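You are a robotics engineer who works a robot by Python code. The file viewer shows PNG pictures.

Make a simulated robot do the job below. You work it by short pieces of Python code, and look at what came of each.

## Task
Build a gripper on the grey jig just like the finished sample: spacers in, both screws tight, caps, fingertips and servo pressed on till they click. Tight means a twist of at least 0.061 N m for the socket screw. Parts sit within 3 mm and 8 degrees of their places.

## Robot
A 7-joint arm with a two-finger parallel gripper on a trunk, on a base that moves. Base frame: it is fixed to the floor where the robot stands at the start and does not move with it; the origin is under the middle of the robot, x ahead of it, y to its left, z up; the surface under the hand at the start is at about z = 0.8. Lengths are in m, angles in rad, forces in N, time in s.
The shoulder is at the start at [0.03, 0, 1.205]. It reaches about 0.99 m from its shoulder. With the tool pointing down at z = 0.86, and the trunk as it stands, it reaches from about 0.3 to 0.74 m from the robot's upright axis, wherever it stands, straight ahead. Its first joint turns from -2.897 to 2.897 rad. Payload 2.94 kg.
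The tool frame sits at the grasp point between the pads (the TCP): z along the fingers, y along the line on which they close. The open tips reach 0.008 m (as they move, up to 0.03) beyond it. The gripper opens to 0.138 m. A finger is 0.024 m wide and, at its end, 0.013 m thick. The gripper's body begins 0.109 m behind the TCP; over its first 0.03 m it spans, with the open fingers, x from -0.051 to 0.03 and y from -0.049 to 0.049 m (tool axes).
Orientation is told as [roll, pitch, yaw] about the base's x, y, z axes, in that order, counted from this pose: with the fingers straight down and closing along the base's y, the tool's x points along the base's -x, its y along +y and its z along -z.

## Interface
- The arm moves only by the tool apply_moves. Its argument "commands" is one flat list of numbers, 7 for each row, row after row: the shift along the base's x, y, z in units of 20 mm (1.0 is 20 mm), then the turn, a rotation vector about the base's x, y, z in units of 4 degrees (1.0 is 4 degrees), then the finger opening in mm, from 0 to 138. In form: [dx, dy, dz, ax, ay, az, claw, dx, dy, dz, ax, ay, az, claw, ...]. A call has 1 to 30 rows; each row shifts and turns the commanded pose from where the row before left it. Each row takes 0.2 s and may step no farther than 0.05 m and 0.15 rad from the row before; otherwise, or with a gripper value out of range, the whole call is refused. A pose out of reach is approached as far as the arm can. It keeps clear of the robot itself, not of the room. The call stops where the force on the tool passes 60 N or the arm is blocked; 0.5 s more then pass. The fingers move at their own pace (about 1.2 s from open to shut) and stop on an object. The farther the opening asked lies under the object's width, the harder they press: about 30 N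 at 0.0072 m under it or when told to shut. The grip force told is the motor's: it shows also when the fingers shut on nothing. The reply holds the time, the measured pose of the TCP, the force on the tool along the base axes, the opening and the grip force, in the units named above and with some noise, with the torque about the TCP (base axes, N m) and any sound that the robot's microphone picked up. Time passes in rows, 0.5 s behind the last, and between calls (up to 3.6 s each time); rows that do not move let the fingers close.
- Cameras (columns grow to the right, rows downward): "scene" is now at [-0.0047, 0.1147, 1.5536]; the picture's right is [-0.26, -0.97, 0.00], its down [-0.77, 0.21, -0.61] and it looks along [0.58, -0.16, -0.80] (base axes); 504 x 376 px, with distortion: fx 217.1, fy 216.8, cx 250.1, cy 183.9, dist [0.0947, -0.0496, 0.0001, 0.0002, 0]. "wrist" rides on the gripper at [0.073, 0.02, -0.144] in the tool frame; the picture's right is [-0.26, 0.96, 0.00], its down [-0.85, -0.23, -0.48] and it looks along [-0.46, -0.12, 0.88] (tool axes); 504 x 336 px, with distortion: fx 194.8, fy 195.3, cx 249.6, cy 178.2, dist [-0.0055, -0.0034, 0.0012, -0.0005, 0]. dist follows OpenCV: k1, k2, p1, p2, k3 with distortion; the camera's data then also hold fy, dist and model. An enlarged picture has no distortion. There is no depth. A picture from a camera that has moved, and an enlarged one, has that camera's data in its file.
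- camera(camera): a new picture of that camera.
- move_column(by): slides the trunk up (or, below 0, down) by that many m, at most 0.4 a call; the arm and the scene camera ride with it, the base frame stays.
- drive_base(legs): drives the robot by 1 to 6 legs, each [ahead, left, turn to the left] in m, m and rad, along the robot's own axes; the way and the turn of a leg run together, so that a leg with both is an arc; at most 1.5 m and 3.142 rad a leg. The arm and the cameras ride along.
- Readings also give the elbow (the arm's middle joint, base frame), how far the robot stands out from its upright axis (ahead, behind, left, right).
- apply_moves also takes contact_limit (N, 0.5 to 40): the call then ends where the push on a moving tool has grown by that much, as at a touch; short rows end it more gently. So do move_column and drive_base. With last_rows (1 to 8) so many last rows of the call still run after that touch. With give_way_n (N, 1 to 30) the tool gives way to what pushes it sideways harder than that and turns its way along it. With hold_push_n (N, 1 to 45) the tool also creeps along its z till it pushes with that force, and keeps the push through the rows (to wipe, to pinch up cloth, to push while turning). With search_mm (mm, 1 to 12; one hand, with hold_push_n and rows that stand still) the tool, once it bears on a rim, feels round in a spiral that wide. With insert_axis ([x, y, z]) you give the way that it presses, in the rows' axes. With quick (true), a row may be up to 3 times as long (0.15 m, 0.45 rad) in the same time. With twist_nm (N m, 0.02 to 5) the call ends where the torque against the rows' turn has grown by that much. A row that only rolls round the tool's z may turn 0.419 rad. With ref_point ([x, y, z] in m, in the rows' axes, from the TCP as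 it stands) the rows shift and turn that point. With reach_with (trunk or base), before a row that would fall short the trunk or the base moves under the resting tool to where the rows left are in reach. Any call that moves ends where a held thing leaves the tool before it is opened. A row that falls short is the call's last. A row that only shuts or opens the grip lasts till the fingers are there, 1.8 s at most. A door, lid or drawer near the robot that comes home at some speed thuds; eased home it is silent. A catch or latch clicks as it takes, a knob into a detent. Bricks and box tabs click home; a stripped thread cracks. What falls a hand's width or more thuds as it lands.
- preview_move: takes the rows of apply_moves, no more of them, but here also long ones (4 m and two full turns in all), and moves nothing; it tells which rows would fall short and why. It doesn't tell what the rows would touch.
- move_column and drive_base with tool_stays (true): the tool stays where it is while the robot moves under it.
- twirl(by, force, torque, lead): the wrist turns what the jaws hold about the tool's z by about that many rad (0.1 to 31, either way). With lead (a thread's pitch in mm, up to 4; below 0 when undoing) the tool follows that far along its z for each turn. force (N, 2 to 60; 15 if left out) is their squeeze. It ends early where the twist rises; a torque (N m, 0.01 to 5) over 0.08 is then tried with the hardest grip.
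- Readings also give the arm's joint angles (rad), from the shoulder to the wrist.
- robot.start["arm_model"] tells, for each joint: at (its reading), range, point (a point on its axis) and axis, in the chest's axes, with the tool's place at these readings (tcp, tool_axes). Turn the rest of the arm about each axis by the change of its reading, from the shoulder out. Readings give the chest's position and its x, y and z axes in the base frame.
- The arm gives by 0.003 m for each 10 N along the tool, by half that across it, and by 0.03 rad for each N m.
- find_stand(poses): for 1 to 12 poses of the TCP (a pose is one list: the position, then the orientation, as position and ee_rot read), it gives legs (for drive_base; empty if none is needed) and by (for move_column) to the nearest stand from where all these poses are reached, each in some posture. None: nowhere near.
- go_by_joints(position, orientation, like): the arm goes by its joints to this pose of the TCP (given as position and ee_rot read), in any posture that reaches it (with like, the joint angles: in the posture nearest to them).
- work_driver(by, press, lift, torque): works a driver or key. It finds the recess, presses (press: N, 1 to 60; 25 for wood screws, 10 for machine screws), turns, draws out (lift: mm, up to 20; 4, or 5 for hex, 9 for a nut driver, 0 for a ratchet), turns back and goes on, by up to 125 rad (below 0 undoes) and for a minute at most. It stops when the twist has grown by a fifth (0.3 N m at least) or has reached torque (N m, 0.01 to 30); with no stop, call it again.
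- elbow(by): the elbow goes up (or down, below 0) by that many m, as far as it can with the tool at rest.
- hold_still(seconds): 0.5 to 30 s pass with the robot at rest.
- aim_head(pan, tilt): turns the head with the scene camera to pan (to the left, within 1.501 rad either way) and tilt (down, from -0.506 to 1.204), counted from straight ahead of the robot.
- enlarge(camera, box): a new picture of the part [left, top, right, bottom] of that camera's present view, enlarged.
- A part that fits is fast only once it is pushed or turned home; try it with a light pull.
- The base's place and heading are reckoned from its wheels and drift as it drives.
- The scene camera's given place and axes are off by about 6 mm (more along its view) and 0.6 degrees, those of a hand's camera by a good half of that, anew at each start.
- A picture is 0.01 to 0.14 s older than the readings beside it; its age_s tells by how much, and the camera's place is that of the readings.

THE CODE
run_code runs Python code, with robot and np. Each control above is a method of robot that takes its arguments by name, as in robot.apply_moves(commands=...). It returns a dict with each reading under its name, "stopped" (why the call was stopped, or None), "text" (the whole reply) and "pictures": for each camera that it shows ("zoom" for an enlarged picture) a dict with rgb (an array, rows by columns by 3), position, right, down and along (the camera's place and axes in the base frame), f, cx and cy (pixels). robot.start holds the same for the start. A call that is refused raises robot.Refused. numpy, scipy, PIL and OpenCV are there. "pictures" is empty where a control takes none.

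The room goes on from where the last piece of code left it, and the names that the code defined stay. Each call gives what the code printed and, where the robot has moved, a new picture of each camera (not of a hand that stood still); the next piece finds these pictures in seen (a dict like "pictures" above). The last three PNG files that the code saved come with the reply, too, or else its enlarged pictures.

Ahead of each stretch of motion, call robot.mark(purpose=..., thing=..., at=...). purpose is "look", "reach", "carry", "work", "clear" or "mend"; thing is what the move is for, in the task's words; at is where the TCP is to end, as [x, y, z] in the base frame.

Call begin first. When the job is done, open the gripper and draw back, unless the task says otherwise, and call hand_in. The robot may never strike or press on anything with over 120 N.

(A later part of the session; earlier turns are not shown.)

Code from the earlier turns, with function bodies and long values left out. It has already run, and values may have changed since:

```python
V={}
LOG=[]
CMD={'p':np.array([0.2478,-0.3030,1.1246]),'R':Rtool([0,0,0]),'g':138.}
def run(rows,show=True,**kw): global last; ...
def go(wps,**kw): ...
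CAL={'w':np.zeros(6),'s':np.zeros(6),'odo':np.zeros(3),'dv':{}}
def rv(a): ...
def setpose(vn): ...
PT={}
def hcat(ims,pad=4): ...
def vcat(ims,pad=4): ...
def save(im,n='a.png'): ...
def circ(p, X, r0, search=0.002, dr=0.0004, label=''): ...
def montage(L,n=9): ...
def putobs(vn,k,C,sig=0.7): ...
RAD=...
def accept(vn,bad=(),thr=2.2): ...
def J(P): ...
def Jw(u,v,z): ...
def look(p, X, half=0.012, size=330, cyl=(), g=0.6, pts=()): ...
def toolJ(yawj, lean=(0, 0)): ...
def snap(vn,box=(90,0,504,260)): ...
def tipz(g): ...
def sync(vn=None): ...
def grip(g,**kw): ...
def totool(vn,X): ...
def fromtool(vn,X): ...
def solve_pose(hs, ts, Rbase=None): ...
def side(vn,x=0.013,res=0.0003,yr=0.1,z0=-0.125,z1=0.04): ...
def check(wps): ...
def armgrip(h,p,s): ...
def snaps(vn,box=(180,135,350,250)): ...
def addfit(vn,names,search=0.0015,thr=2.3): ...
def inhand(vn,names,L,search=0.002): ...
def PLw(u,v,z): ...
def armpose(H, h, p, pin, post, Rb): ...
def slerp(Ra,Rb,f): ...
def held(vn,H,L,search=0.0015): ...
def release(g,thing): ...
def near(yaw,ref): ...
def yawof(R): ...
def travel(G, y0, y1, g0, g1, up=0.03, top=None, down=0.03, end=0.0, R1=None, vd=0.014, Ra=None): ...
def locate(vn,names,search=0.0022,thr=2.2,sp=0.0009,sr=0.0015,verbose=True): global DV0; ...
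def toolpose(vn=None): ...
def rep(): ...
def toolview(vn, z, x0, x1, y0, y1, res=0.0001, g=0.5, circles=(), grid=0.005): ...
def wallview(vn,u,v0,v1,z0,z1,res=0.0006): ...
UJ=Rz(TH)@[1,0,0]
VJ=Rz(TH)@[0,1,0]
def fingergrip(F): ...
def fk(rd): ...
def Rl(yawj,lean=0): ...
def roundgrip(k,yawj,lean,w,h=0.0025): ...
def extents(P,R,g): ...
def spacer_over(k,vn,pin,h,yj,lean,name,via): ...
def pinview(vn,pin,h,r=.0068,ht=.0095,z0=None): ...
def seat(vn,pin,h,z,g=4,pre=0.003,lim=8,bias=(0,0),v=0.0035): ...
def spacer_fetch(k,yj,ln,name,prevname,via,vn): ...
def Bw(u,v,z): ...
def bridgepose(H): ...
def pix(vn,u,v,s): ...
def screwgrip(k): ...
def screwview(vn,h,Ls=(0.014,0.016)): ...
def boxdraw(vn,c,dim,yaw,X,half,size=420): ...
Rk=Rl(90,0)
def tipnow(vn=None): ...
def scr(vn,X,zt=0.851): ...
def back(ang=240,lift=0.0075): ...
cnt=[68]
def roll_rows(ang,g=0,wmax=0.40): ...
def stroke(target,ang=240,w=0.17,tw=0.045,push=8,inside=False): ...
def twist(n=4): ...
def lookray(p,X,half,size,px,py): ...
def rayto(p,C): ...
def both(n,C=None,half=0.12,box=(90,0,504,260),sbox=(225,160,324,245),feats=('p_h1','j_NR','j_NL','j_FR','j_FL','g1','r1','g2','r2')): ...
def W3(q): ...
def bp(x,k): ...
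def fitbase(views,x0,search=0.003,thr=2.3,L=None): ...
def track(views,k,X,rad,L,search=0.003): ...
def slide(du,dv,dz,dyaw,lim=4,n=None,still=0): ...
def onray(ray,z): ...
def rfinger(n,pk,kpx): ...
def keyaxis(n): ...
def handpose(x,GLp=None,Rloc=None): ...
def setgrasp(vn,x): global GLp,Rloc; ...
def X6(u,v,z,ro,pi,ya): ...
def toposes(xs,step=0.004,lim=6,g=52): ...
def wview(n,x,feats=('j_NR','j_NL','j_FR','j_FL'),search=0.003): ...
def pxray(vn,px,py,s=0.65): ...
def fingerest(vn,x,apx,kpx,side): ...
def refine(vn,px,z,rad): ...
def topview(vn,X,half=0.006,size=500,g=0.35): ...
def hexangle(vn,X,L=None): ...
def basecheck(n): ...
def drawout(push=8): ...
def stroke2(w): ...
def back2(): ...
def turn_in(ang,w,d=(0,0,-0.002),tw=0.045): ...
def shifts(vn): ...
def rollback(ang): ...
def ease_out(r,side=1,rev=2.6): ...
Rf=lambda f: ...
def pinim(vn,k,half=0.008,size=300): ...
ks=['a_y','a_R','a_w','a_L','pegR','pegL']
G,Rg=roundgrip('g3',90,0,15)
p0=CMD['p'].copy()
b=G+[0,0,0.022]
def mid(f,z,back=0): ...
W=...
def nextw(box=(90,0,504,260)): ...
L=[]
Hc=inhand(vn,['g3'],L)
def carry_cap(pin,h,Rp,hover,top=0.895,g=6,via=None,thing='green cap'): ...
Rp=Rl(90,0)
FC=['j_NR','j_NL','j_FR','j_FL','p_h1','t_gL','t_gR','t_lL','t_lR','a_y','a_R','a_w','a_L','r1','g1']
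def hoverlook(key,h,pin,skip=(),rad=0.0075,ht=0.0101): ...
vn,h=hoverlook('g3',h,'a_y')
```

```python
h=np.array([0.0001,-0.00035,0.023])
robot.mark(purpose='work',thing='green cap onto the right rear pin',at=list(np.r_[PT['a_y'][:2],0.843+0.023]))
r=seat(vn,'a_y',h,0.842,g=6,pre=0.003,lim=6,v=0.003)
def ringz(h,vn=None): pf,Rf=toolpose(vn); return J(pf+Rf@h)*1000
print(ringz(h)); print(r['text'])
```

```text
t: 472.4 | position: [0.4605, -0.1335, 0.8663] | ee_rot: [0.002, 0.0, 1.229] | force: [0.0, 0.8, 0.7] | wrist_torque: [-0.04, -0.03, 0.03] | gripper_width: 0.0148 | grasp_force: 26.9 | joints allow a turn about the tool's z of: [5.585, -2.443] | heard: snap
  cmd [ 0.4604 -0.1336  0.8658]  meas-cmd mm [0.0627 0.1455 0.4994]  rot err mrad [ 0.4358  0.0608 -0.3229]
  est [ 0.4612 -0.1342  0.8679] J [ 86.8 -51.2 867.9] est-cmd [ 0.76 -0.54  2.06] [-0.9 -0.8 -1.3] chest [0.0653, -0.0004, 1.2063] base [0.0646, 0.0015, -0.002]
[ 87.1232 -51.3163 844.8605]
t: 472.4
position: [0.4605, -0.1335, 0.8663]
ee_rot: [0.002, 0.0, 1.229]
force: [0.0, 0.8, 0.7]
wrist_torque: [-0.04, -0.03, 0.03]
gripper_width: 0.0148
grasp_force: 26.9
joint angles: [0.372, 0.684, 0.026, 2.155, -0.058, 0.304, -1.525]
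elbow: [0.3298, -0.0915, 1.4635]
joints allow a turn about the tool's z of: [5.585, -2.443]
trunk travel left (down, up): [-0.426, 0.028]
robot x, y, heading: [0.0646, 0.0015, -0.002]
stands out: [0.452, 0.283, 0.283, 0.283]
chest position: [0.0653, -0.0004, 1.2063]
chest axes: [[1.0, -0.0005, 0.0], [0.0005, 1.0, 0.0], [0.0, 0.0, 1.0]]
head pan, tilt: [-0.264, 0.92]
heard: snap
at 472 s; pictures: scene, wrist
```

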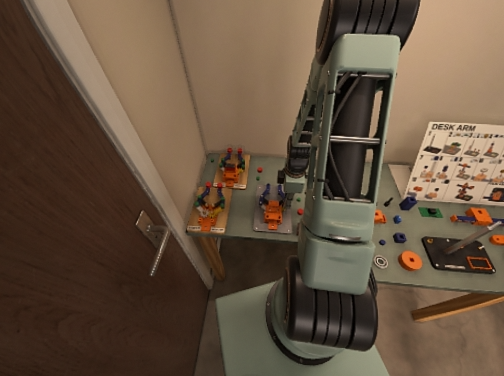

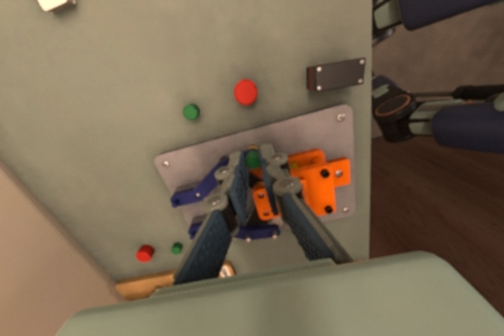

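```python
def dz(mm,n=2,still=0,g=None,**kw):
    g=CMD['g'] if g is None else g
    return run([[0,0,mm/n/20,0,0,0,g]]*n+[[0,0,0,0,0,0,g]]*still,**kw)
r=dz(-4.5,3,contact_limit=10); print(ringz(h))
va=nextw((170,90,340,230))
r=dz(3.0,2,still=3); print(ringz(h))
vb=nextw((170,90,340,230))
save(hcat([toolview(v,0.033,-0.02,0.025,-0.04,0.04) for v in (va,vb)],2),'a.png')
```

```text
t: 473.8 | position: [0.4604, -0.1339, 0.8662] | ee_rot: [0.002, 0.0, 1.229] | force: [0.8, -1.0, 1.9] | wrist_torque: [-0.06, -0.02, -0.03] | gripper_width: 0.0148 | grasp_force: 26.6 | joints allow a turn about the tool's z of: [5.585, -2.443] | stopped in row 3: the force on the tool changed by as much as was asked; the commanded pose now lies on the row's line, as far along as the tool got
  cmd [ 0.4604 -0.1339  0.8662]  meas-cmd mm [0. 0. 0.]  rot err mrad [ 0.4358  0.0608 -0.3229]
[ 87.1396 -51.1238 844.772 ]
t: 474.8 | position: [0.4592, -0.1326, 0.8689] | ee_rot: [0.002, 0.0, 1.229] | force: [-0.1, 2.1, -2.6] | mean force: [-0.09, 1.01, -1.85] | wrist_torque: [-0.03, -0.02, -0.03] | gripper_width: 0.0148 | grasp_force: 26.3 | joints allow a turn about the tool's z of: [5.585, -2.443]
  cmd [ 0.4604 -0.1339  0.8692]  meas-cmd mm [-1.2  1.3 -0.3]  rot err mrad [ 0.4358  0.0608 -0.3229]
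[ 85.5808 -51.5786 846.2755]
at 475 s; pictures: scene, wrist, a.png
```

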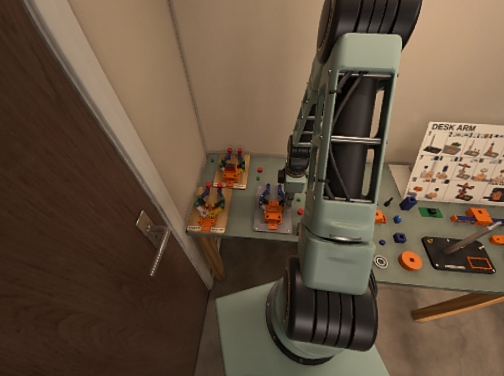

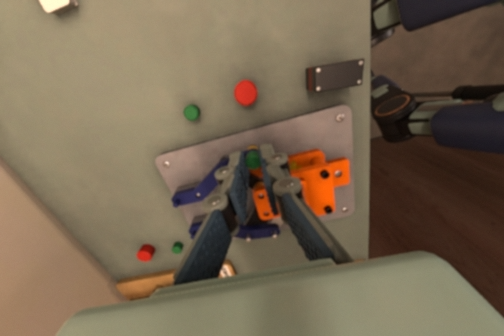

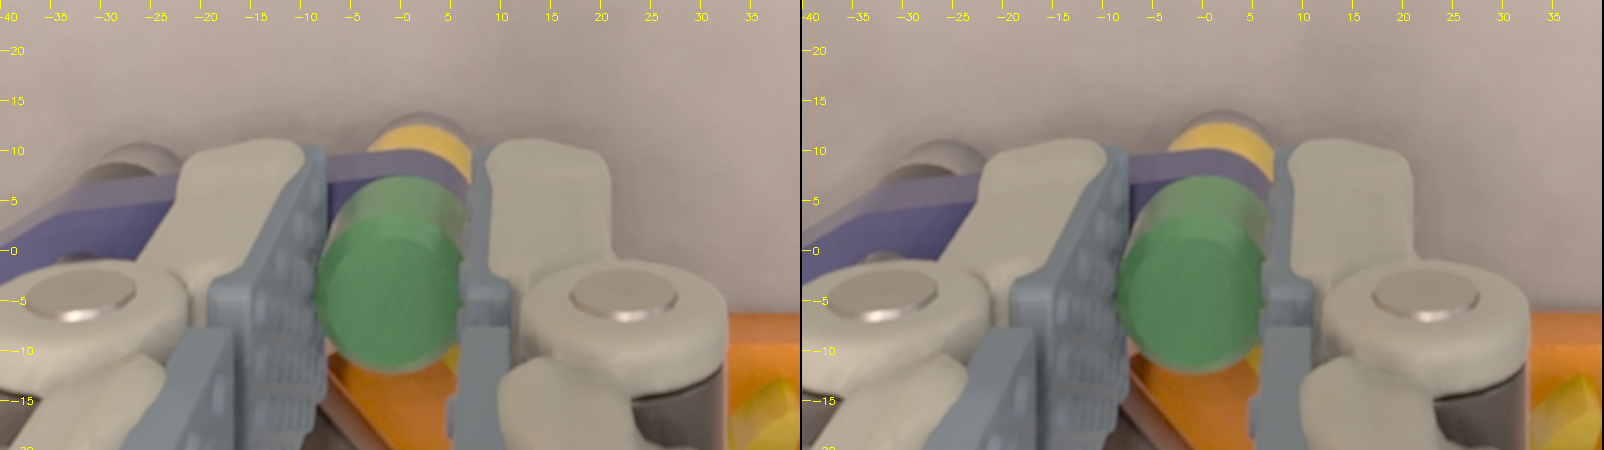

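```python
def letgo(g,thing,down=2.4):
    robot.mark(purpose='clear',thing=thing,at=list(CMD['p']+[0,0,0.02]))
    return run([[0,0,-down/20,0,0,0,CMD['g']],[0,0,0,0,0,0,g]],show=False)
def fetch(k,yawj,lean,w,op,thing,top=0.895,up=0.018,via=None,feats=None):
    G,Rg=roundgrip(k,yawj,lean,w); p0=CMD['p'].copy(); Ra=CMD['R'].copy(); g0=CMD['g']; b=G-Rg[:,2]*0.024
    def mid(f,z): q=p0+f*(b-p0); q[2]=z; return q
    W=via(p0,Ra,b,Rg) if via else [(p0+[0,0,up],Ra,g0,0.012),(mid(0.35,top),slerp(Ra,Rg,0.35),op),(mid(0.85,max(b[2]+0.02,top-0.02)),slerp(Ra,Rg,0.95),op)]
    W+=[(b,Rg,op,0.018),(G,Rg,op,0.009)]
    check(W); robot.mark(purpose='reach',thing=thing,at=list(G)); r=go(W); rep()
    vn=nextw(); L=locate(vn,[q for q in (feats or FC) if q!=k],thr=2.0); Hc=inhand(vn,[k],L); h=Hc[k]
    save(montage(L),'a.png'); save(toolview(vn,h[2],-0.02,0.025,-0.03,0.03,circles=[(*h[:2],RAD[k]/1000)]),'b.png'); return vn,h
FC.remove('a_y'); FC+=['g2','r2']
letgo(21,'green cap'); sync(); 
vn,h=fetch('g1',35,0,15,23,'green cap',top=0.888)
```

```text
14 rows: every row is in reach
t: 478.6 | position: [0.4889, -0.2011, 0.8299] | ee_rot: [0.001, 0.0, 0.27] | force: [0.5, 0.1, 0.0] | wrist_torque: [0.01, -0.02, 0.01] | gripper_width: 0.023 | grasp_force: 0.0 | joints allow a turn about the tool's z of: [4.712, -3.142]
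  cmd [ 0.4892 -0.2012  0.8309]  meas-cmd mm [-0.2603  0.0743 -1.008 ]  rot err mrad [0.9642 0.2652 3.1348]
  est [ 0.4884 -0.2004  0.8299] J [ 134.8 -104.3  829.9] est-cmd [-0.72  0.81 -0.96] [2.5 2.  3.1] chest [0.0653, -0.0004, 1.2063] base [0.0646, 0.0015, -0.002]
w116 dv [ 0.67 -0.38 -0.54 -1.87 -2.93  1.14] {'j_FR': [-0.14, 0.07], 'p_h1': [-0.6, 0.08], 't_gL': [0.22, -0.01], 't_lL': [0.09, -0.11], 't_lR': [0.09, 0.02], 'r1': [-0.15, -0.06]}
g1 moved [0.38 0.15 0.  ] tool [-0.58 -0.72 20.15] score 2.12
at 479 s; pictures: scene, wrist, a.png, b.png
```

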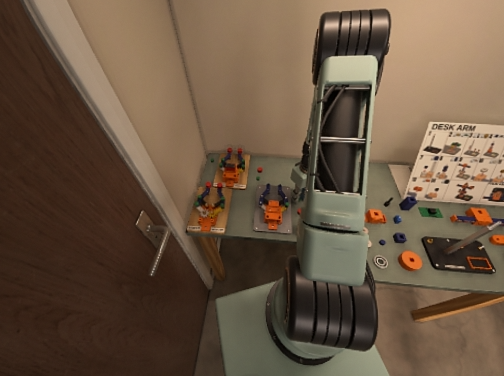

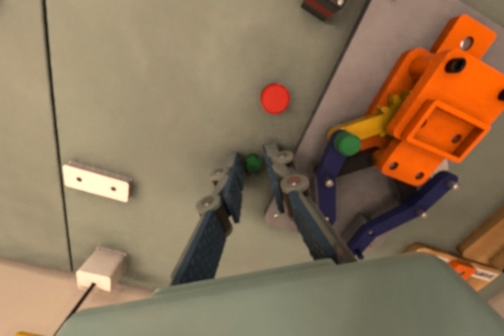

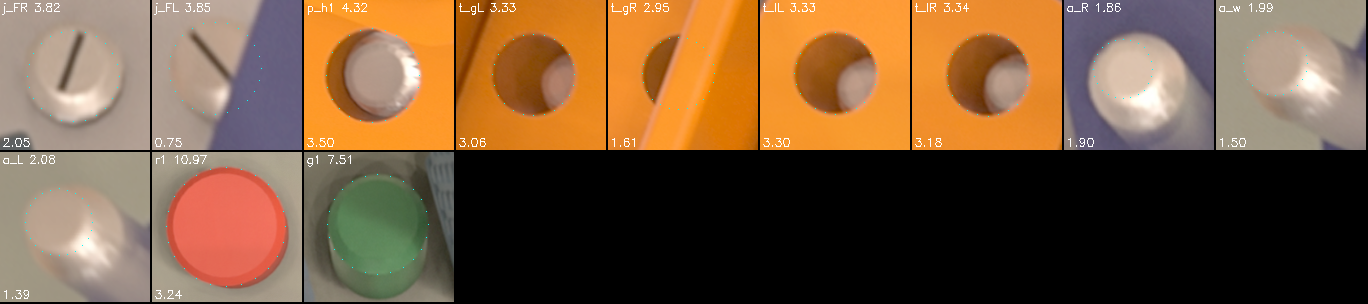

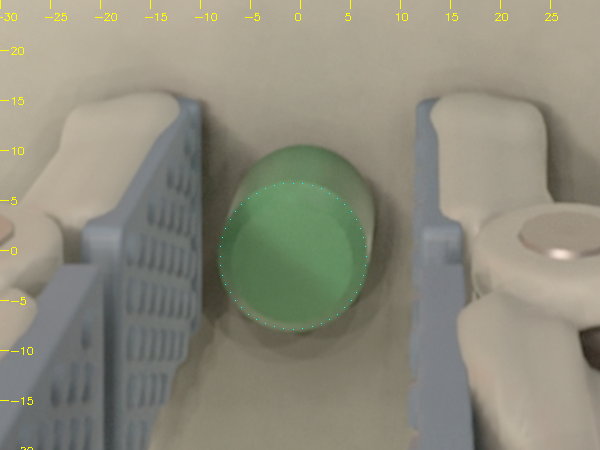

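```python
def pick(k,h,g=6,dzz=0.0):
    global vn
    rows=([[0,0,dzz/0.02,0,0,0,CMD['g']-4]] if abs(dzz)>0.0005 else [])+[[0,0,0,0,0,0,g]]
    r=run(rows)
    hz=h[2]+(dzz if abs(dzz)>0.0005 else 0)*abs(CMD['R'][2,2])
    v=nextw((170,90,340,230)); L=[]
    H=held(v,{k:np.array([h[0],0,hz])},L,search=0.002)[k]; print('in hand',(H*1000).round(2)); return H
ia=pinim(vn,'a_R',size=400)
h=pick('g1',h,dzz=0.0013); FC.remove('g1')
r=carry_cap('a_R',h,Rl(35,0),0.8556,top=0.892)
vn,h=hoverlook('g1',h,'a_R'); save(ia,'c.png')
```

```text
t: 479.2 | position: [0.49, -0.2, 0.8305] | ee_rot: [0.001, 0.0, 0.27] | force: [0.0, 0.5, 0.0] | wrist_torque: [-0.01, -0.02, -0.03] | gripper_width: 0.0148 | grasp_force: 25.5 | joints allow a turn about the tool's z of: [4.712, -3.142]
  cmd [ 0.4892 -0.2012  0.8322]  meas-cmd mm [ 0.8397  1.1743 -1.708 ]  rot err mrad [0.9642 0.2652 3.1348]
g1 slip [0.31 0.36 0.  ] J [ 135.79 -104.01  810.11] 1.82
in hand [-0.27  0.36 21.45]
t: 481.1 | position: [0.4916, -0.1413, 0.8749] | ee_rot: [0.001, 0.0, 0.27] | force: [0.8, -0.7, 0.6] | wrist_torque: [0.02, -0.02, -0.03] | gripper_width: 0.0148 | grasp_force: 26.0 | joints allow a turn about the tool's z of: [4.538, -3.316]
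  cmd [ 0.4921 -0.1417  0.8771]  meas-cmd mm [-0.472   0.3954 -2.1546]  rot err mrad [0.9642 0.2652 3.1348]
  est [ 0.4925 -0.1412  0.8748] J [118.7 -47.3 874.8] est-cmd [ 0.46  0.47 -2.25] [ 1.2 -1.6  3.8] chest [0.0656, 0.0008, 1.204] base [0.0645, 0.0015, -0.002]
w118 dv [-0.33  0.04  0.46 -0.14  0.56 -0.15] {'j_NR': [-0.09, -0.63], 'j_NL': [0.39, -0.1], 'p_h1': [-0.22, 0.09], 't_gL': [0.26, 0.01], 't_gR': [-0.02, 0.03], 't_lL': [0.12, -0.08], 't_lR': [0.12, 0.03], 'a_L': [-0.3, 0.03], 'r1': [-0.22, 0.02]}
g1 slip [-0.43 -0.4   0.  ] J [118.36 -46.79 853.81] 2.04
off pin [-0.04  0.61 13.21]
at 481 s; pictures: scene, wrist, a.png, b.png, c.png
```

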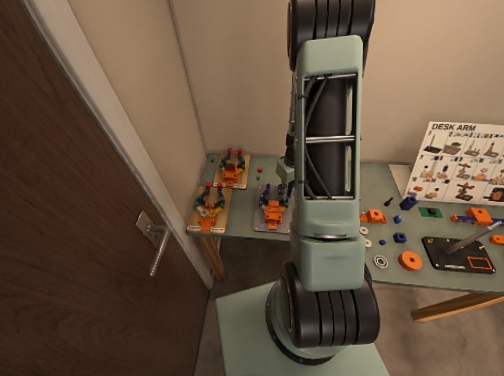

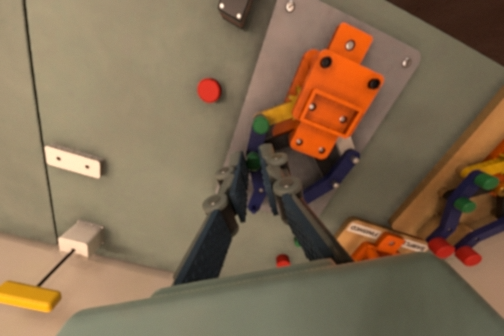

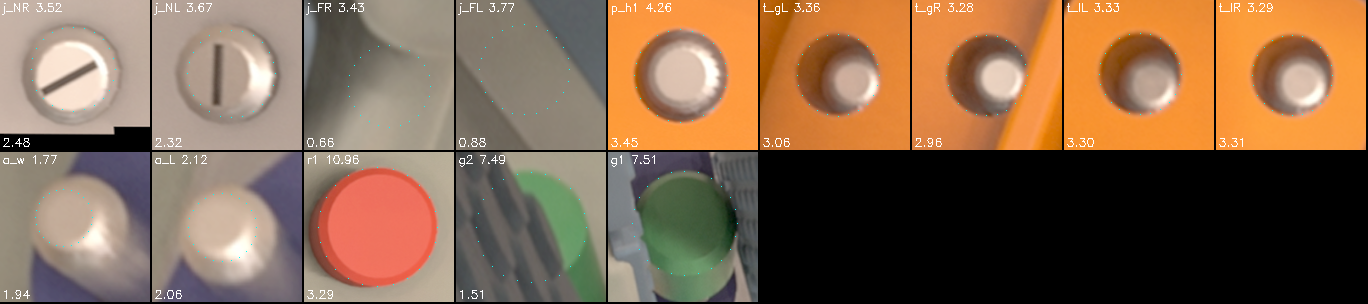

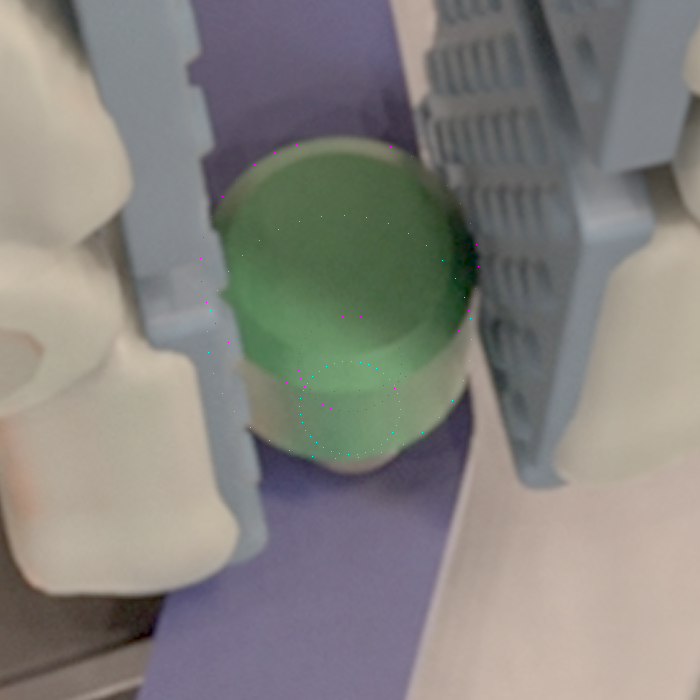

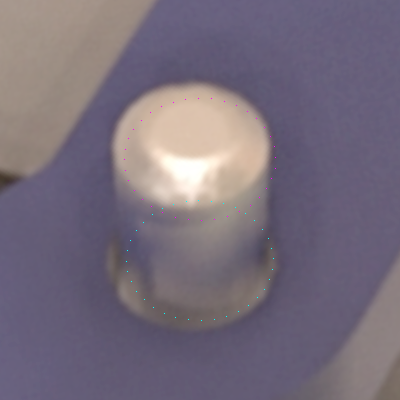

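```python
def press(vn,pin,h,zhome,thing,lim=11,bias=(0,0),pre=0.0015,pull=3.0):
    robot.mark(purpose='work',thing=thing,at=list(np.r_[PT[pin][:2],zhome]-CMD['R']@h))
    r=seat(vn,pin,h,zhome-0.007,g=CMD['g'],pre=pre,lim=lim,bias=bias,v=0.003); z=ringz(h); print('ring',z.round(1))
    if 'snap' in r['text'] or 'click' in r['text']:
        if r['stopped'] and z[2]<zhome*1000+1.8:
            r=dz(pull,2,still=3); print('pulled',ringz(h).round(1)); return True
    return False
ok=press(vn,'a_R',h,0.8445,'green cap onto the right front pin',bias=(-0.0002,-0.0002))
```

```text
t: 482.8 | position: [0.4921, -0.1427, 0.8646] | ee_rot: [0.001, -0.002, 0.272] | force: [-2.3, 0.6, 11.3] | wrist_torque: [0.05, 0.04, 0.01] | gripper_width: 0.0148 | grasp_force: 25.9 | joints allow a turn about the tool's z of: [4.538, -3.316] | heard: snap
  cmd [ 0.4913 -0.1416  0.8598]  meas-cmd mm [ 0.8228 -1.1315  4.846 ]  rot err mrad [ 0.4771 -0.5872  1.5372]
  est [ 0.4916 -0.1423  0.8644] J [118.1 -48.6 864.4] est-cmd [ 0.3  -0.7   4.67] [1.  1.7 1. ] chest [0.0633, 0.0013, 1.2054] base [0.0645, 0.0015, -0.002]
ring [118.7 -48.1 843. ]
at 483 s; pictures: scene, wrist
```

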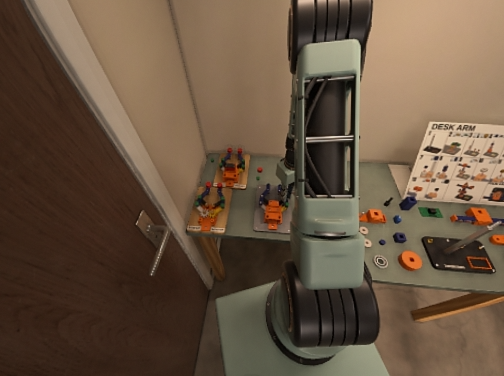

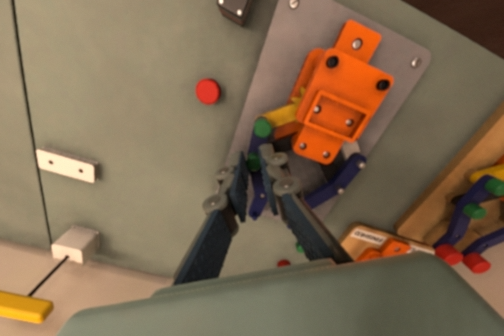

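```python
def pulltest(r,pull=2.6):
    F=max(r['force'][2],0); r=dz(pull+(0.36*F if not r['stopped'] else 0.4),2,still=3); print('pulled',ringz(h).round(1),r['mean force']); return r
r=pulltest(r)
assert r['mean force'][2]<-0.6
FC.remove('a_R')
letgo(21,'green cap',down=2.2); sync()
def via(p0,Ra,b,Rg):
    def mid(f,z): q=p0+f*(b-p0); q[2]=z; return q
    return [(p0+[0,0,0.02],Ra,21,0.012),(mid(0.12,0.915),slerp(Ra,Rg,0.15),22),(mid(0.35,0.94),slerp(Ra,Rg,0.5),23),(mid(0.75,0.942),Rg,23),(mid(0.95,0.925),Rg,23),(b-Rg[:,2]*0.025,Rg,23,0.025)]
G,Rg=roundgrip('g4',70,7,15); print(J(G),extents(G,Rg,23))
p0=CMD['p'].copy(); b=G-Rg[:,2]*0.024; Wv=via(p0,CMD['R'],b,Rg)
for w_ in Wv+[(b,Rg),(G,Rg)]: print((J(w_[0])*1000).round(0),extents(w_[0],w_[1],23))
```

```text
t: 483.9 | position: [0.4923, -0.1426, 0.8647] | ee_rot: [0.001, -0.002, 0.272] | force: [-1.2, -0.4, 5.6] | mean force: [-1.02, 0.16, 5.21] | wrist_torque: [0.02, 0.05, 0.01] | gripper_width: 0.0148 | grasp_force: 25.9 | joints allow a turn about the tool's z of: [4.538, -3.316]
  cmd [ 0.4913 -0.1416  0.8626]  meas-cmd mm [ 1.0228 -1.0315  2.13  ]  rot err mrad [ 0.4771 -0.5872  1.5372]
pulled [118.8 -48.1 843.4] [-1.02, 0.16, 5.21]
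Traceback (most recent call last):
  File "code158", line 4, in <module>
    assert r['mean force'][2]<-0.6
           ^^^^^^^^^^^^^^^^^^^^^^^
AssertionError
at 484 s; pictures: scene, wrist
```

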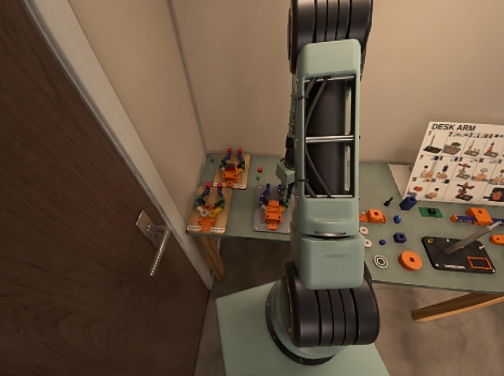

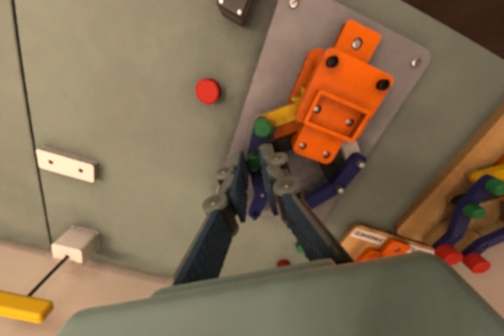

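```python
r=dz(4.9,2,still=3); print(ringz(h))
assert r['mean force'][2]<-0.6
FC.remove('a_R')
letgo(21,'green cap',down=2.2); sync()
def via(p0,Ra,b,Rg):
    def mid(f,z): q=p0+f*(b-p0); q[2]=z; return q
    return [(p0+[0,0,0.02],Ra,21,0.012),(mid(0.12,0.915),slerp(Ra,Rg,0.15),22),(mid(0.35,0.94),slerp(Ra,Rg,0.5),23),(mid(0.75,0.942),Rg,23),(mid(0.95,0.925),Rg,23),(b-Rg[:,2]*0.025,Rg,23,0.025)]
G,Rg=roundgrip('g4',70,7,15); print(J(G),extents(G,Rg,23))
p0=CMD['p'].copy(); b=G-Rg[:,2]*0.024; Wv=via(p0,CMD['R'],b,Rg)
for w_ in Wv+[(b,Rg),(G,Rg)]: print((J(w_[0])*1000).round(0),extents(w_[0],w_[1],23))
```

```text
t: 485.0 | position: [0.4934, -0.1408, 0.868] | ee_rot: [-0.001, 0.0, 0.27] | force: [0.3, 0.9, -1.9] | mean force: [-0.01, 0.55, -1.6] | wrist_torque: [-0.04, -0.06, 0.0] | gripper_width: 0.0148 | grasp_force: 25.6 | joints allow a turn about the tool's z of: [4.538, -3.316]
  cmd [ 0.4913 -0.1416  0.8675]  meas-cmd mm [2.1228 0.7685 0.53  ]  rot err mrad [-1.9848  0.8058 -0.4644]
[117.8043 -47.0003 846.1043]
[0.3246 0.2912 0.8307] [0.3763 0.3315]
[119. -49. 887.] [0.1713 0.0088]
[144.  -8. 915.] [0.1966 0.0469]
[191.  69. 940.] [0.2443 0.117 ]
[272. 204. 942.] [0.3241 0.2444]
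[313. 272. 925.] [0.365  0.3118]
[323. 286. 879.] [0.3742 0.3258]
[324. 288. 855.] [0.3753 0.3287]
[325. 291. 831.] [0.3763 0.3315]
at 486 s; pictures: scene, wrist
```

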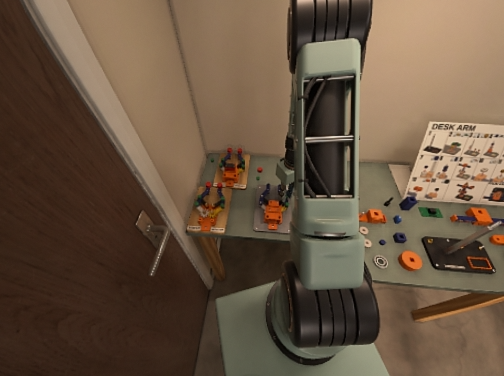

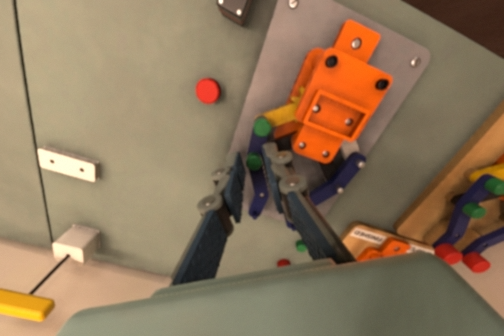

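```python
vn,h=fetch('g4',70,7,15,23,'green cap',via=via,feats=['f_h','g2','r2','s_h'])
print(LOG[-1]['joint angles'],LOG[-1]['elbow'])
```

```text
20 rows: every row is in reach
t: 490.0 | position: [0.7997, 0.1086, 0.8304] | ee_rot: [0.001, -0.119, 0.879] | force: [-0.8, -0.1, 1.0] | wrist_torque: [0.0, 0.01, -0.03] | gripper_width: 0.0223 | grasp_force: 0.1 | joints allow a turn about the tool's z of: [4.014, -2.269]
  cmd [0.8006 0.108  0.8307]  meas-cmd mm [-0.8592  0.6101 -0.2903]  rot err mrad [-1.8085  2.7898  1.3898]
  est [0.7995 0.1079 0.831 ] J [323.6 290.7 831. ] est-cmd [-1.1  -0.14  0.36] [-3.1  3.4  0.1] chest [0.0647, 0.0007, 1.2054] base [0.0646, 0.0015, -0.002]
no features
g4 moved [ 1.16 -0.72  0.  ] tool [-1.97 -2.13 22.17] score 1.88
[-0.126, 1.422, -0.016, 0.606, 0.113, 1.031, -0.808] [0.4536, 0.046, 1.225]
at 490 s; pictures: scene, wrist, a.png, b.png
```

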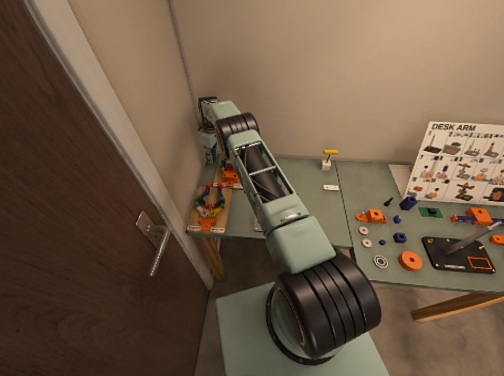

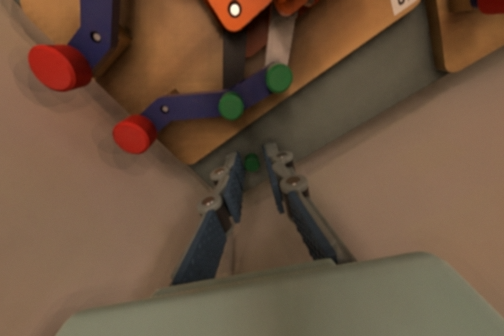

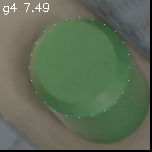

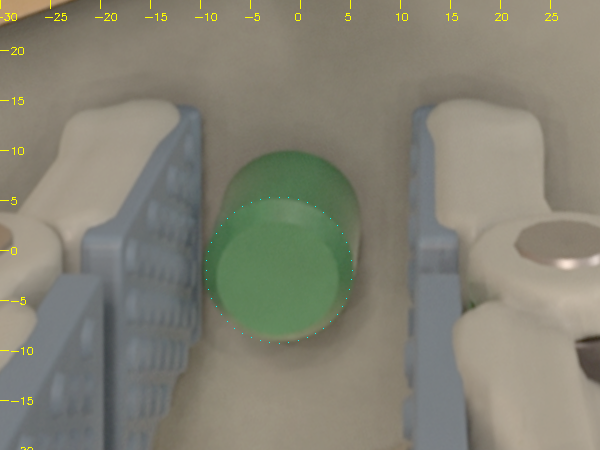

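```python
d=CMD['R']@np.array([-0.0006,-0.0019,0]); d[2]=0.0004
r=run([[*(d/0.02),0,0,0,20],[0,0,0,0,0,0,6]])
v=nextw((170,90,340,230)); L=[]; h=held(v,{'g4':np.array([-0.0014,0,0.0225])},L,search=0.002)['g4']; print(h*1000)
Rp=Rl(70,7)
def via2(p0,Ra,Hv):
    def mid(f,z): q=p0+f*(Hv-p0); q[2]=z; return q
    return [(p0-Ra[:,2]*0.03,Ra,6,0.016),(mid(0.035,0.895),Ra,6,0.028),(mid(0.1,0.93),Ra,6),(mid(0.3,0.942),Rp,6),(mid(0.62,0.935),Rp,6),(mid(0.94,Hv[2]+0.016),Rp,6,0.03)]
r=carry_cap('a_w',h,Rp,0.8556,via=via2)
vn,h=hoverlook('g4',h,'a_w')
```

```text
t: 490.8 | position: [0.8013, 0.1098, 0.8299] | ee_rot: [0.001, -0.119, 0.879] | force: [1.1, 1.1, 0.2] | wrist_torque: [0.0, -0.02, 0.03] | gripper_width: 0.015 | grasp_force: 24.6 | joints allow a turn about the tool's z of: [4.014, -2.269]
  cmd [0.8024 0.1072 0.8311]  meas-cmd mm [-1.1013  2.5658 -1.1903]  rot err mrad [-1.8085  2.7898  1.3898]
g4 slip [-0.32 -0.05  0.04] J [326.18 295.72 808.84] 1.67
[-1.7169 -0.0538 22.5373]
t: 494.8 | position: [0.4914, -0.0406, 0.8764] | ee_rot: [0.001, -0.119, 0.879] | force: [0.7, -0.2, 0.0] | wrist_torque: [-0.01, 0.01, 0.01] | gripper_width: 0.015 | grasp_force: 24.8 | joints allow a turn about the tool's z of: [5.236, -2.967]
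  cmd [ 0.4921 -0.042   0.8778]  meas-cmd mm [-0.695   1.3736 -1.36  ]  rot err mrad [-1.8085  2.7898  1.3898]
  est [ 0.4916 -0.0419  0.877 ] J [ 84.3  45.9 877. ] est-cmd [-0.52  0.07 -0.72] [-1.8  2.9 -0.2] chest [0.0654, -0.0, 1.2059] base [0.0646, 0.0015, -0.002]
w121 dv [-0.48  0.56 -0.64 -0.12  0.17  0.06] {'j_NL': [0.0, 0.24], 'j_FR': [-0.31, 0.08], 'j_FL': [-0.28, -0.06], 'p_h1': [-0.12, 0.03], 't_gL': [0.12, 0.02], 't_gR': [-0.07, -0.01], 't_lL': [0.07, -0.13], 't_lR': [0.07, 0.02], 'g2': [0.1, -0.03], 'r2': [0.28, -0.16]}
g4 slip [ 0.18 -0.13 -0.02] J [ 85.07  50.28 854.22] 1.69
off pin [-1.28  0.08 13.62]
at 495 s; pictures: scene, wrist, a.png, b.png
```

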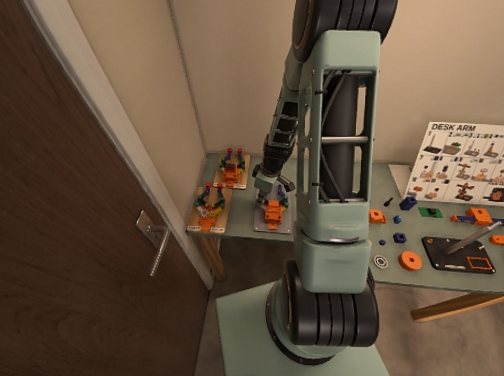

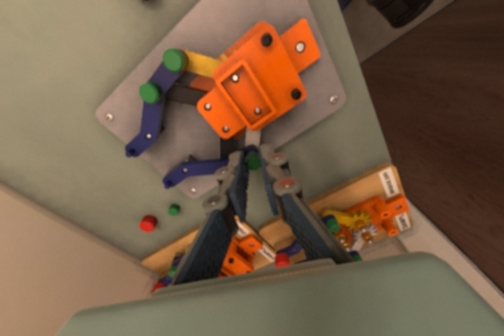

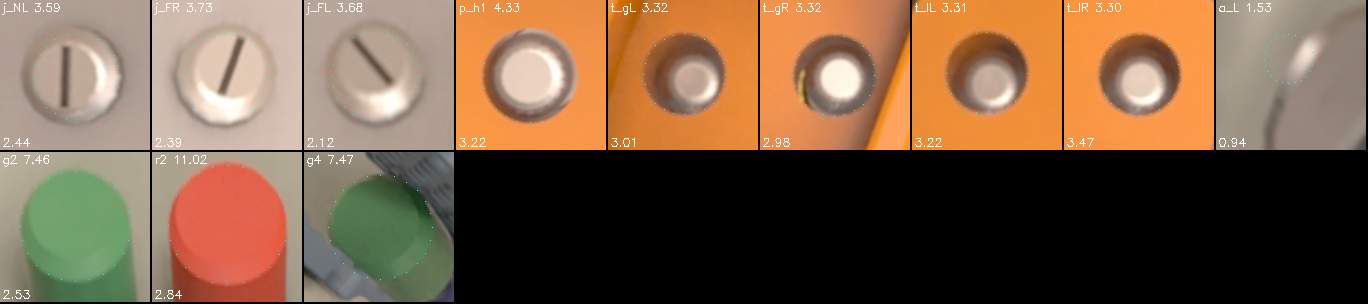

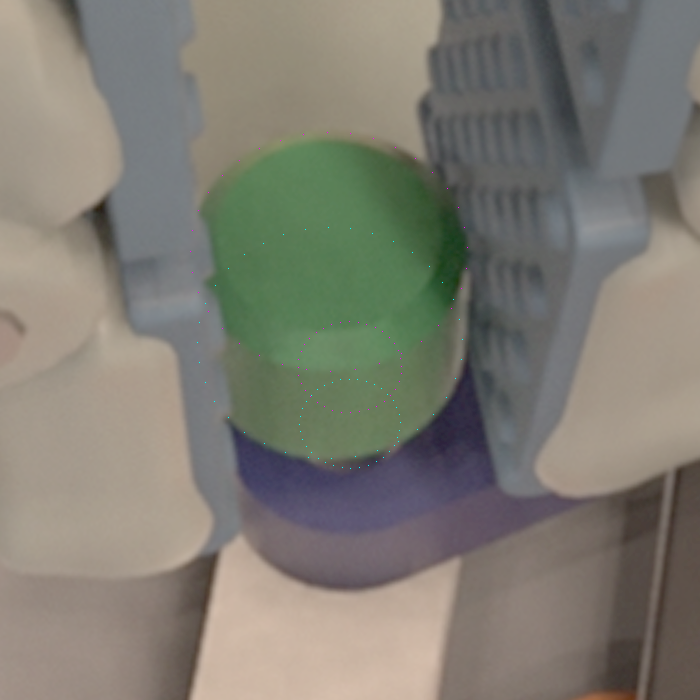

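```python
def press(vn,pin,h,zhome,thing,lim=10,bias=(0,0),pre=0.0012,pull=2.6,over=0.0075):
    robot.mark(purpose='work',thing=thing,at=list(np.r_[PT[pin][:2],zhome]-CMD['R']@h))
    r=seat(vn,pin,h,zhome-over,g=CMD['g'],pre=pre,lim=lim,bias=bias,v=0.003); z=ringz(h); print('ring',z.round(1))
    if ('snap' in r['text'] or 'click' in r['text']) and z[2]<zhome*1000+1.8:
        F=max(r['force'][2],0); r=dz(pull+0.42*F,2,still=3); print('pulled',ringz(h).round(1),r['mean force']); return r['mean force'][2]<-0.6
    return False
ok=press(vn,'a_w',h,0.844,'green cap onto the left rear pin'); print(ok)
if ok:
    FC.remove('a_w'); letgo(21,'green cap',down=2.3); sync()
    vn,h=fetch('g2',35,0,15,23,'green cap',top=0.895)
```

```text
t: 497.1 | position: [0.4933, -0.0416, 0.8645] | ee_rot: [0.001, -0.119, 0.879] | force: [0.5, -0.5, 2.1] | wrist_torque: [-0.02, -0.06, -0.03] | gripper_width: 0.015 | grasp_force: 25.3 | joints allow a turn about the tool's z of: [5.236, -2.967] | heard: snap | stopped in row 8: the force on the tool changed by as much as was asked; the commanded pose now lies on the row's line, as far along as the tool got
  cmd [ 0.4933 -0.0416  0.8645]  meas-cmd mm [0. 0. 0.]  rot err mrad [ 0.1254 -0.2499  1.5779]
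  est [ 0.4923 -0.0418  0.865 ] J [ 84.9  46.3 865. ] est-cmd [-0.99 -0.16  0.51] [ 0.4 -0.5  1.2] chest [0.0653, -0.0, 1.2058] base [0.0646, 0.0015, -0.002]
ring [ 86.5  50.2 842.8]
t: 498.1 | position: [0.4934, -0.0424, 0.8685] | ee_rot: [0.003, -0.12, 0.878] | force: [-0.4, -0.7, -1.2] | mean force: [-0.01, 0.04, -1.57] | wrist_torque: [0.0, -0.07, 0.03] | gripper_width: 0.015 | grasp_force: 25.0 | joints allow a turn about the tool's z of: [5.236, -2.967]
  cmd [ 0.4933 -0.0416  0.868 ]  meas-cmd mm [ 0.1   -0.8    0.518]  rot err mrad [2.1633 0.6387 0.816 ]
pulled [ 85.7  50.4 845.2] [-0.01, 0.04, -1.57]
True
12 rows: every row is in reach
t: 501.5 | position: [0.6433, -0.0707, 0.8312] | ee_rot: [0.001, -0.003, 0.27] | force: [-0.4, -0.6, -0.2] | wrist_torque: [0.01, 0.01, 0.02] | gripper_width: 0.0232 | grasp_force: 0.1 | joints allow a turn about the tool's z of: [4.189, -3.316]
  cmd [ 0.6418 -0.0704  0.8309]  meas-cmd mm [ 1.5193 -0.2884  0.292 ]  rot err mrad [ 1.7598 -2.6273  3.1363]
  est [ 0.6422 -0.072   0.8312] J [236.2  68.4 831.2] est-cmd [ 0.39 -1.62  0.27] [-0.4 -3.3  2.3] chest [0.0654, -0.0, 1.2059] base [0.0646, 0.0015, -0.002]
w122 dv [-0.03  0.85 -0.12  0.15 -0.11 -0.11] {'j_FR': [0.12, -0.01]}
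g2 moved [ 0.59 -0.57  0.  ] tool [-0.08  0.41 21.79] score 1.88
at 502 s; pictures: scene, wrist, a.png, b.png
```

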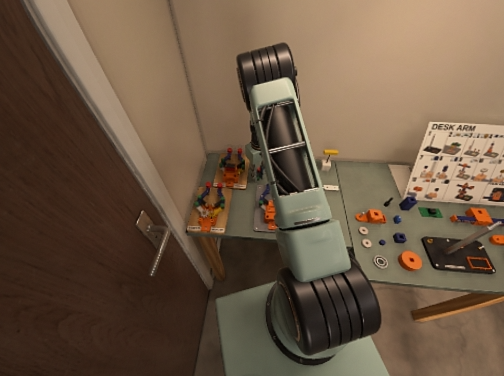

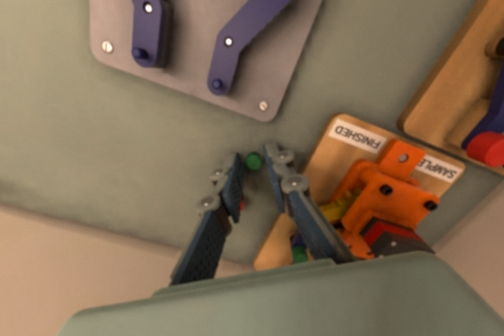

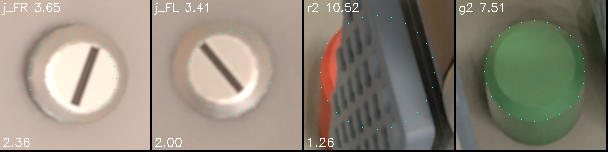

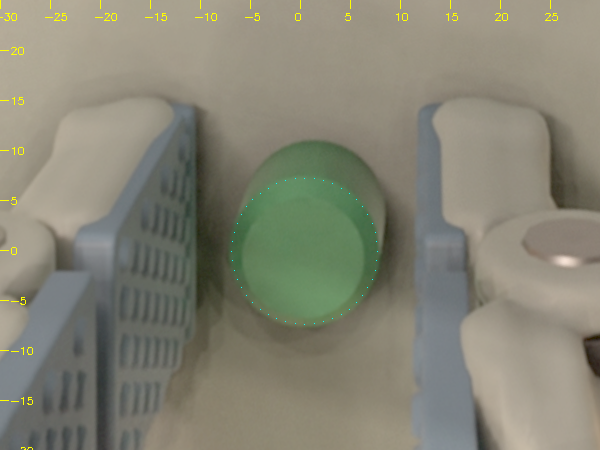

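```python
h=pick('g2',h); FC.remove('g2')
r=carry_cap('a_L',h,Rl(28,0),0.8556,top=0.893)
vn,h=hoverlook('g2',h,'a_L')
```

```text
t: 502.3 | position: [0.6432, -0.0706, 0.8312] | ee_rot: [-0.001, -0.003, 0.262] | force: [-0.5, 0.6, -0.8] | mean force: [-0.02, -0.25, 0.01] | wrist_torque: [-0.02, 0.03, -0.02] | gripper_width: 0.015 | grasp_force: 22.2 | joints allow a turn about the tool's z of: [4.189, -3.316]
  cmd [ 0.6418 -0.0704  0.8309]  meas-cmd mm [ 1.4193 -0.1884  0.292 ]  rot err mrad [-0.1812 -3.1571 -4.8667]
g2 slip [-0.34 -0.83  0.  ] J [235.93  68.9  809.  ] 1.59
in hand [-0.42 -0.83 21.79]
t: 504.6 | position: [0.5236, -0.0527, 0.8773] | ee_rot: [0.007, 0.0, 0.147] | force: [-0.6, 0.6, -0.7] | wrist_torque: [0.0, -0.02, 0.01] | gripper_width: 0.015 | grasp_force: 22.1 | joints allow a turn about the tool's z of: [4.189, -3.665]
  cmd [ 0.5238 -0.0519  0.8774]  meas-cmd mm [-0.1543 -0.7672 -0.0906]  rot err mrad [6.9257 1.0173 2.3078]
  est [ 0.5226 -0.0515  0.8748] J [116.7  47.3 874.8] est-cmd [-1.15  0.42 -2.63] [6.9 1.9 4. ] chest [0.0643, 0.0013, 1.2058] base [0.0645, 0.0015, -0.002]
w124 dv [ 0.64 -0.77  1.37 -0.27 -0.17 -0.18] {'j_NL': [0.51, -0.1], 'j_FR': [-0.2, 0.16], 'j_FL': [-0.18, 0.14], 't_gL': [0.06, -0.01], 't_gR': [-0.02, 0.09], 't_lL': [-0.1, -0.08], 't_lR': [-0.03, 0.04], 'r1': [-0.0, -0.16], 'r2': [0.2, 0.14]}
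g2 slip [0.09 0.7  0.  ] J [118.13  46.54 854.33] 2.13
off pin [-0.57 -0.26 13.73]
at 505 s; pictures: scene, wrist, a.png, b.png
```

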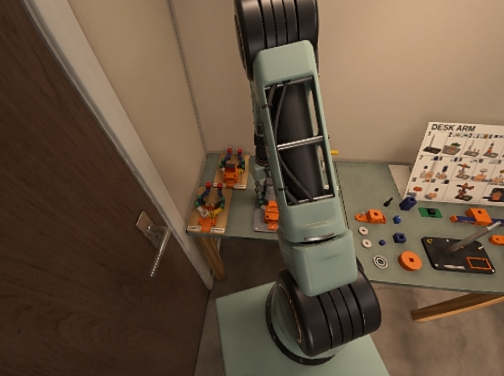

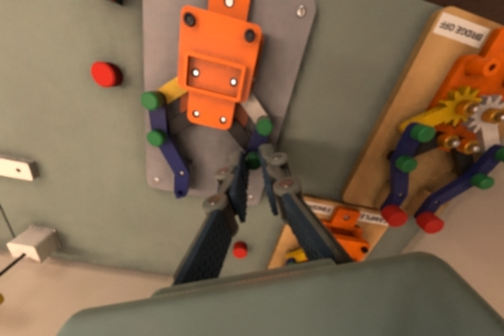

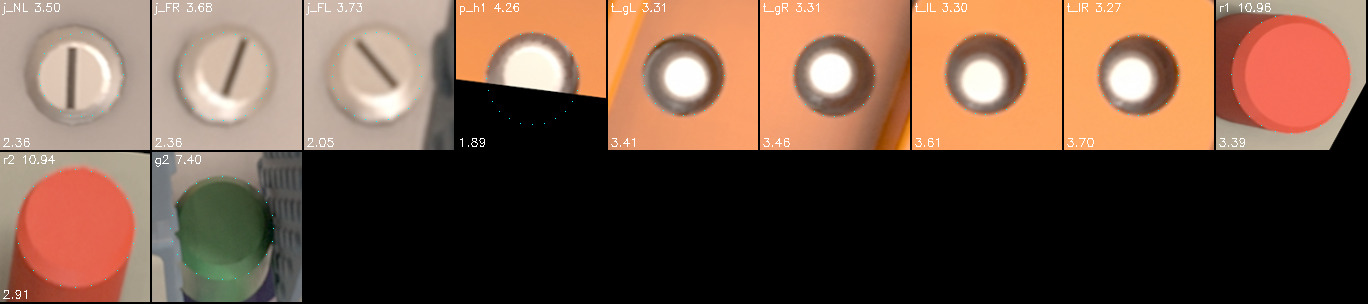

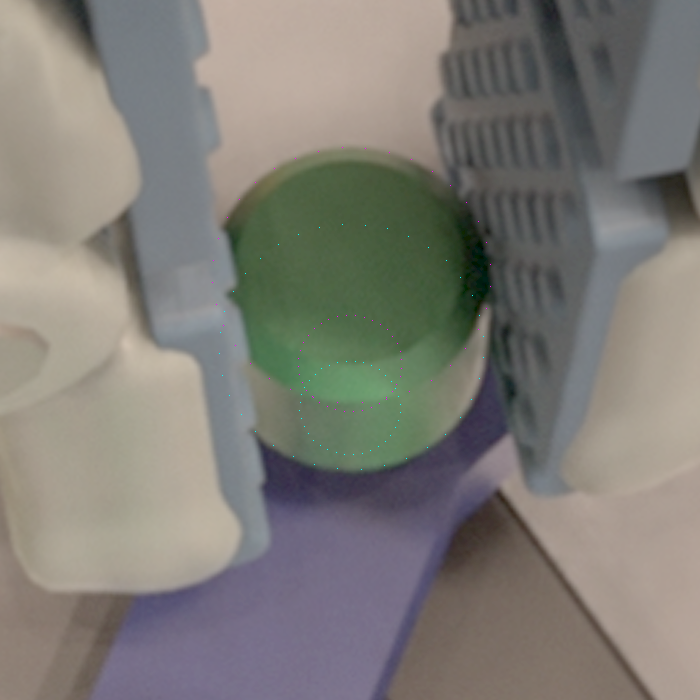

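```python
ok=press(vn,'a_L',h,0.8435,'green cap onto the left front pin'); print(ok)
if ok:
    FC.remove('a_L'); letgo(21,'green cap',down=2.3); sync()
    vn,h=fetch('r2',28,0,22,30,'red fingertip',top=0.895)
    save(hcat([pinim(vn,'pegL',size=400),pinim(vn,'pegR',size=400),pinim('w122','pegL',size=400),pinim('w122','pegR',size=400)],2),'c.png')
```

```text
t: 506.7 | position: [0.5246, -0.0524, 0.8647] | ee_rot: [0.007, 0.0, 0.147] | force: [0.3, 0.3, 1.2] | wrist_torque: [0.01, -0.04, 0.02] | gripper_width: 0.015 | grasp_force: 22.1 | joints allow a turn about the tool's z of: [4.189, -3.665] | heard: snap | stopped in row 8: the force on the tool changed by as much as was asked; the commanded pose now lies on the row's line, as far along as the tool got
  cmd [ 0.5246 -0.0524  0.8647]  meas-cmd mm [0. 0. 0.]  rot err mrad [ 0.2561 -0.6918 -1.5001]
  est [ 0.5244 -0.0519  0.8639] J [118.5  47.6 863.9] est-cmd [-0.25  0.49 -0.78] [ 0.7 -1.2 -1. ] chest [0.0642, 0.0013, 1.2057] base [0.0646, 0.0015, -0.002]
ring [118.8  47.7 842.1]
t: 507.8 | position: [0.5236, -0.0512, 0.8647] | ee_rot: [0.007, 0.0, 0.147] | force: [-0.5, -0.5, -2.1] | mean force: [-0.36, 0.02, -1.63] | wrist_torque: [0.01, -0.02, -0.05] | gripper_width: 0.015 | grasp_force: 21.9 | joints allow a turn about the tool's z of: [4.189, -3.665]
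  cmd [ 0.5246 -0.0524  0.8678]  meas-cmd mm [-1.     1.2   -3.104]  rot err mrad [ 0.2561 -0.6918 -1.5001]
pulled [118.5  47.7 844.1] [-0.36, 0.02, -1.63]
True
12 rows: every row is in reach
t: 511.2 | position: [0.6859, -0.0913, 0.8325] | ee_rot: [0.0, -0.001, 0.139] | force: [0.0, 0.2, 0.6] | wrist_torque: [-0.03, 0.03, -0.01] | gripper_width: 0.0294 | grasp_force: 0.0 | joints allow a turn about the tool's z of: [3.84, -3.142]
  cmd [ 0.6863 -0.0915  0.8313]  meas-cmd mm [-0.4116  0.1618  1.1509]  rot err mrad [ 0.1414 -0.99   -5.6922]
  est [ 0.6862 -0.0911  0.8308] J [284.1  65.2 830.8] est-cmd [-0.13  0.32 -0.54] [-2.5  1.  -4.8] chest [0.0643, 0.0013, 1.2058] base [0.0646, 0.0015, -0.002]
w125 dv [ 0.4  -0.   -0.    0.01 -0.01 -0.04] {'j_FL': [0.03, 0.02]}
r2 moved [-0.92  0.37  0.  ] tool [ 0.9   0.11 17.6 ] score 2.81
at 511 s; pictures: scene, wrist, a.png, b.png, c.png
```

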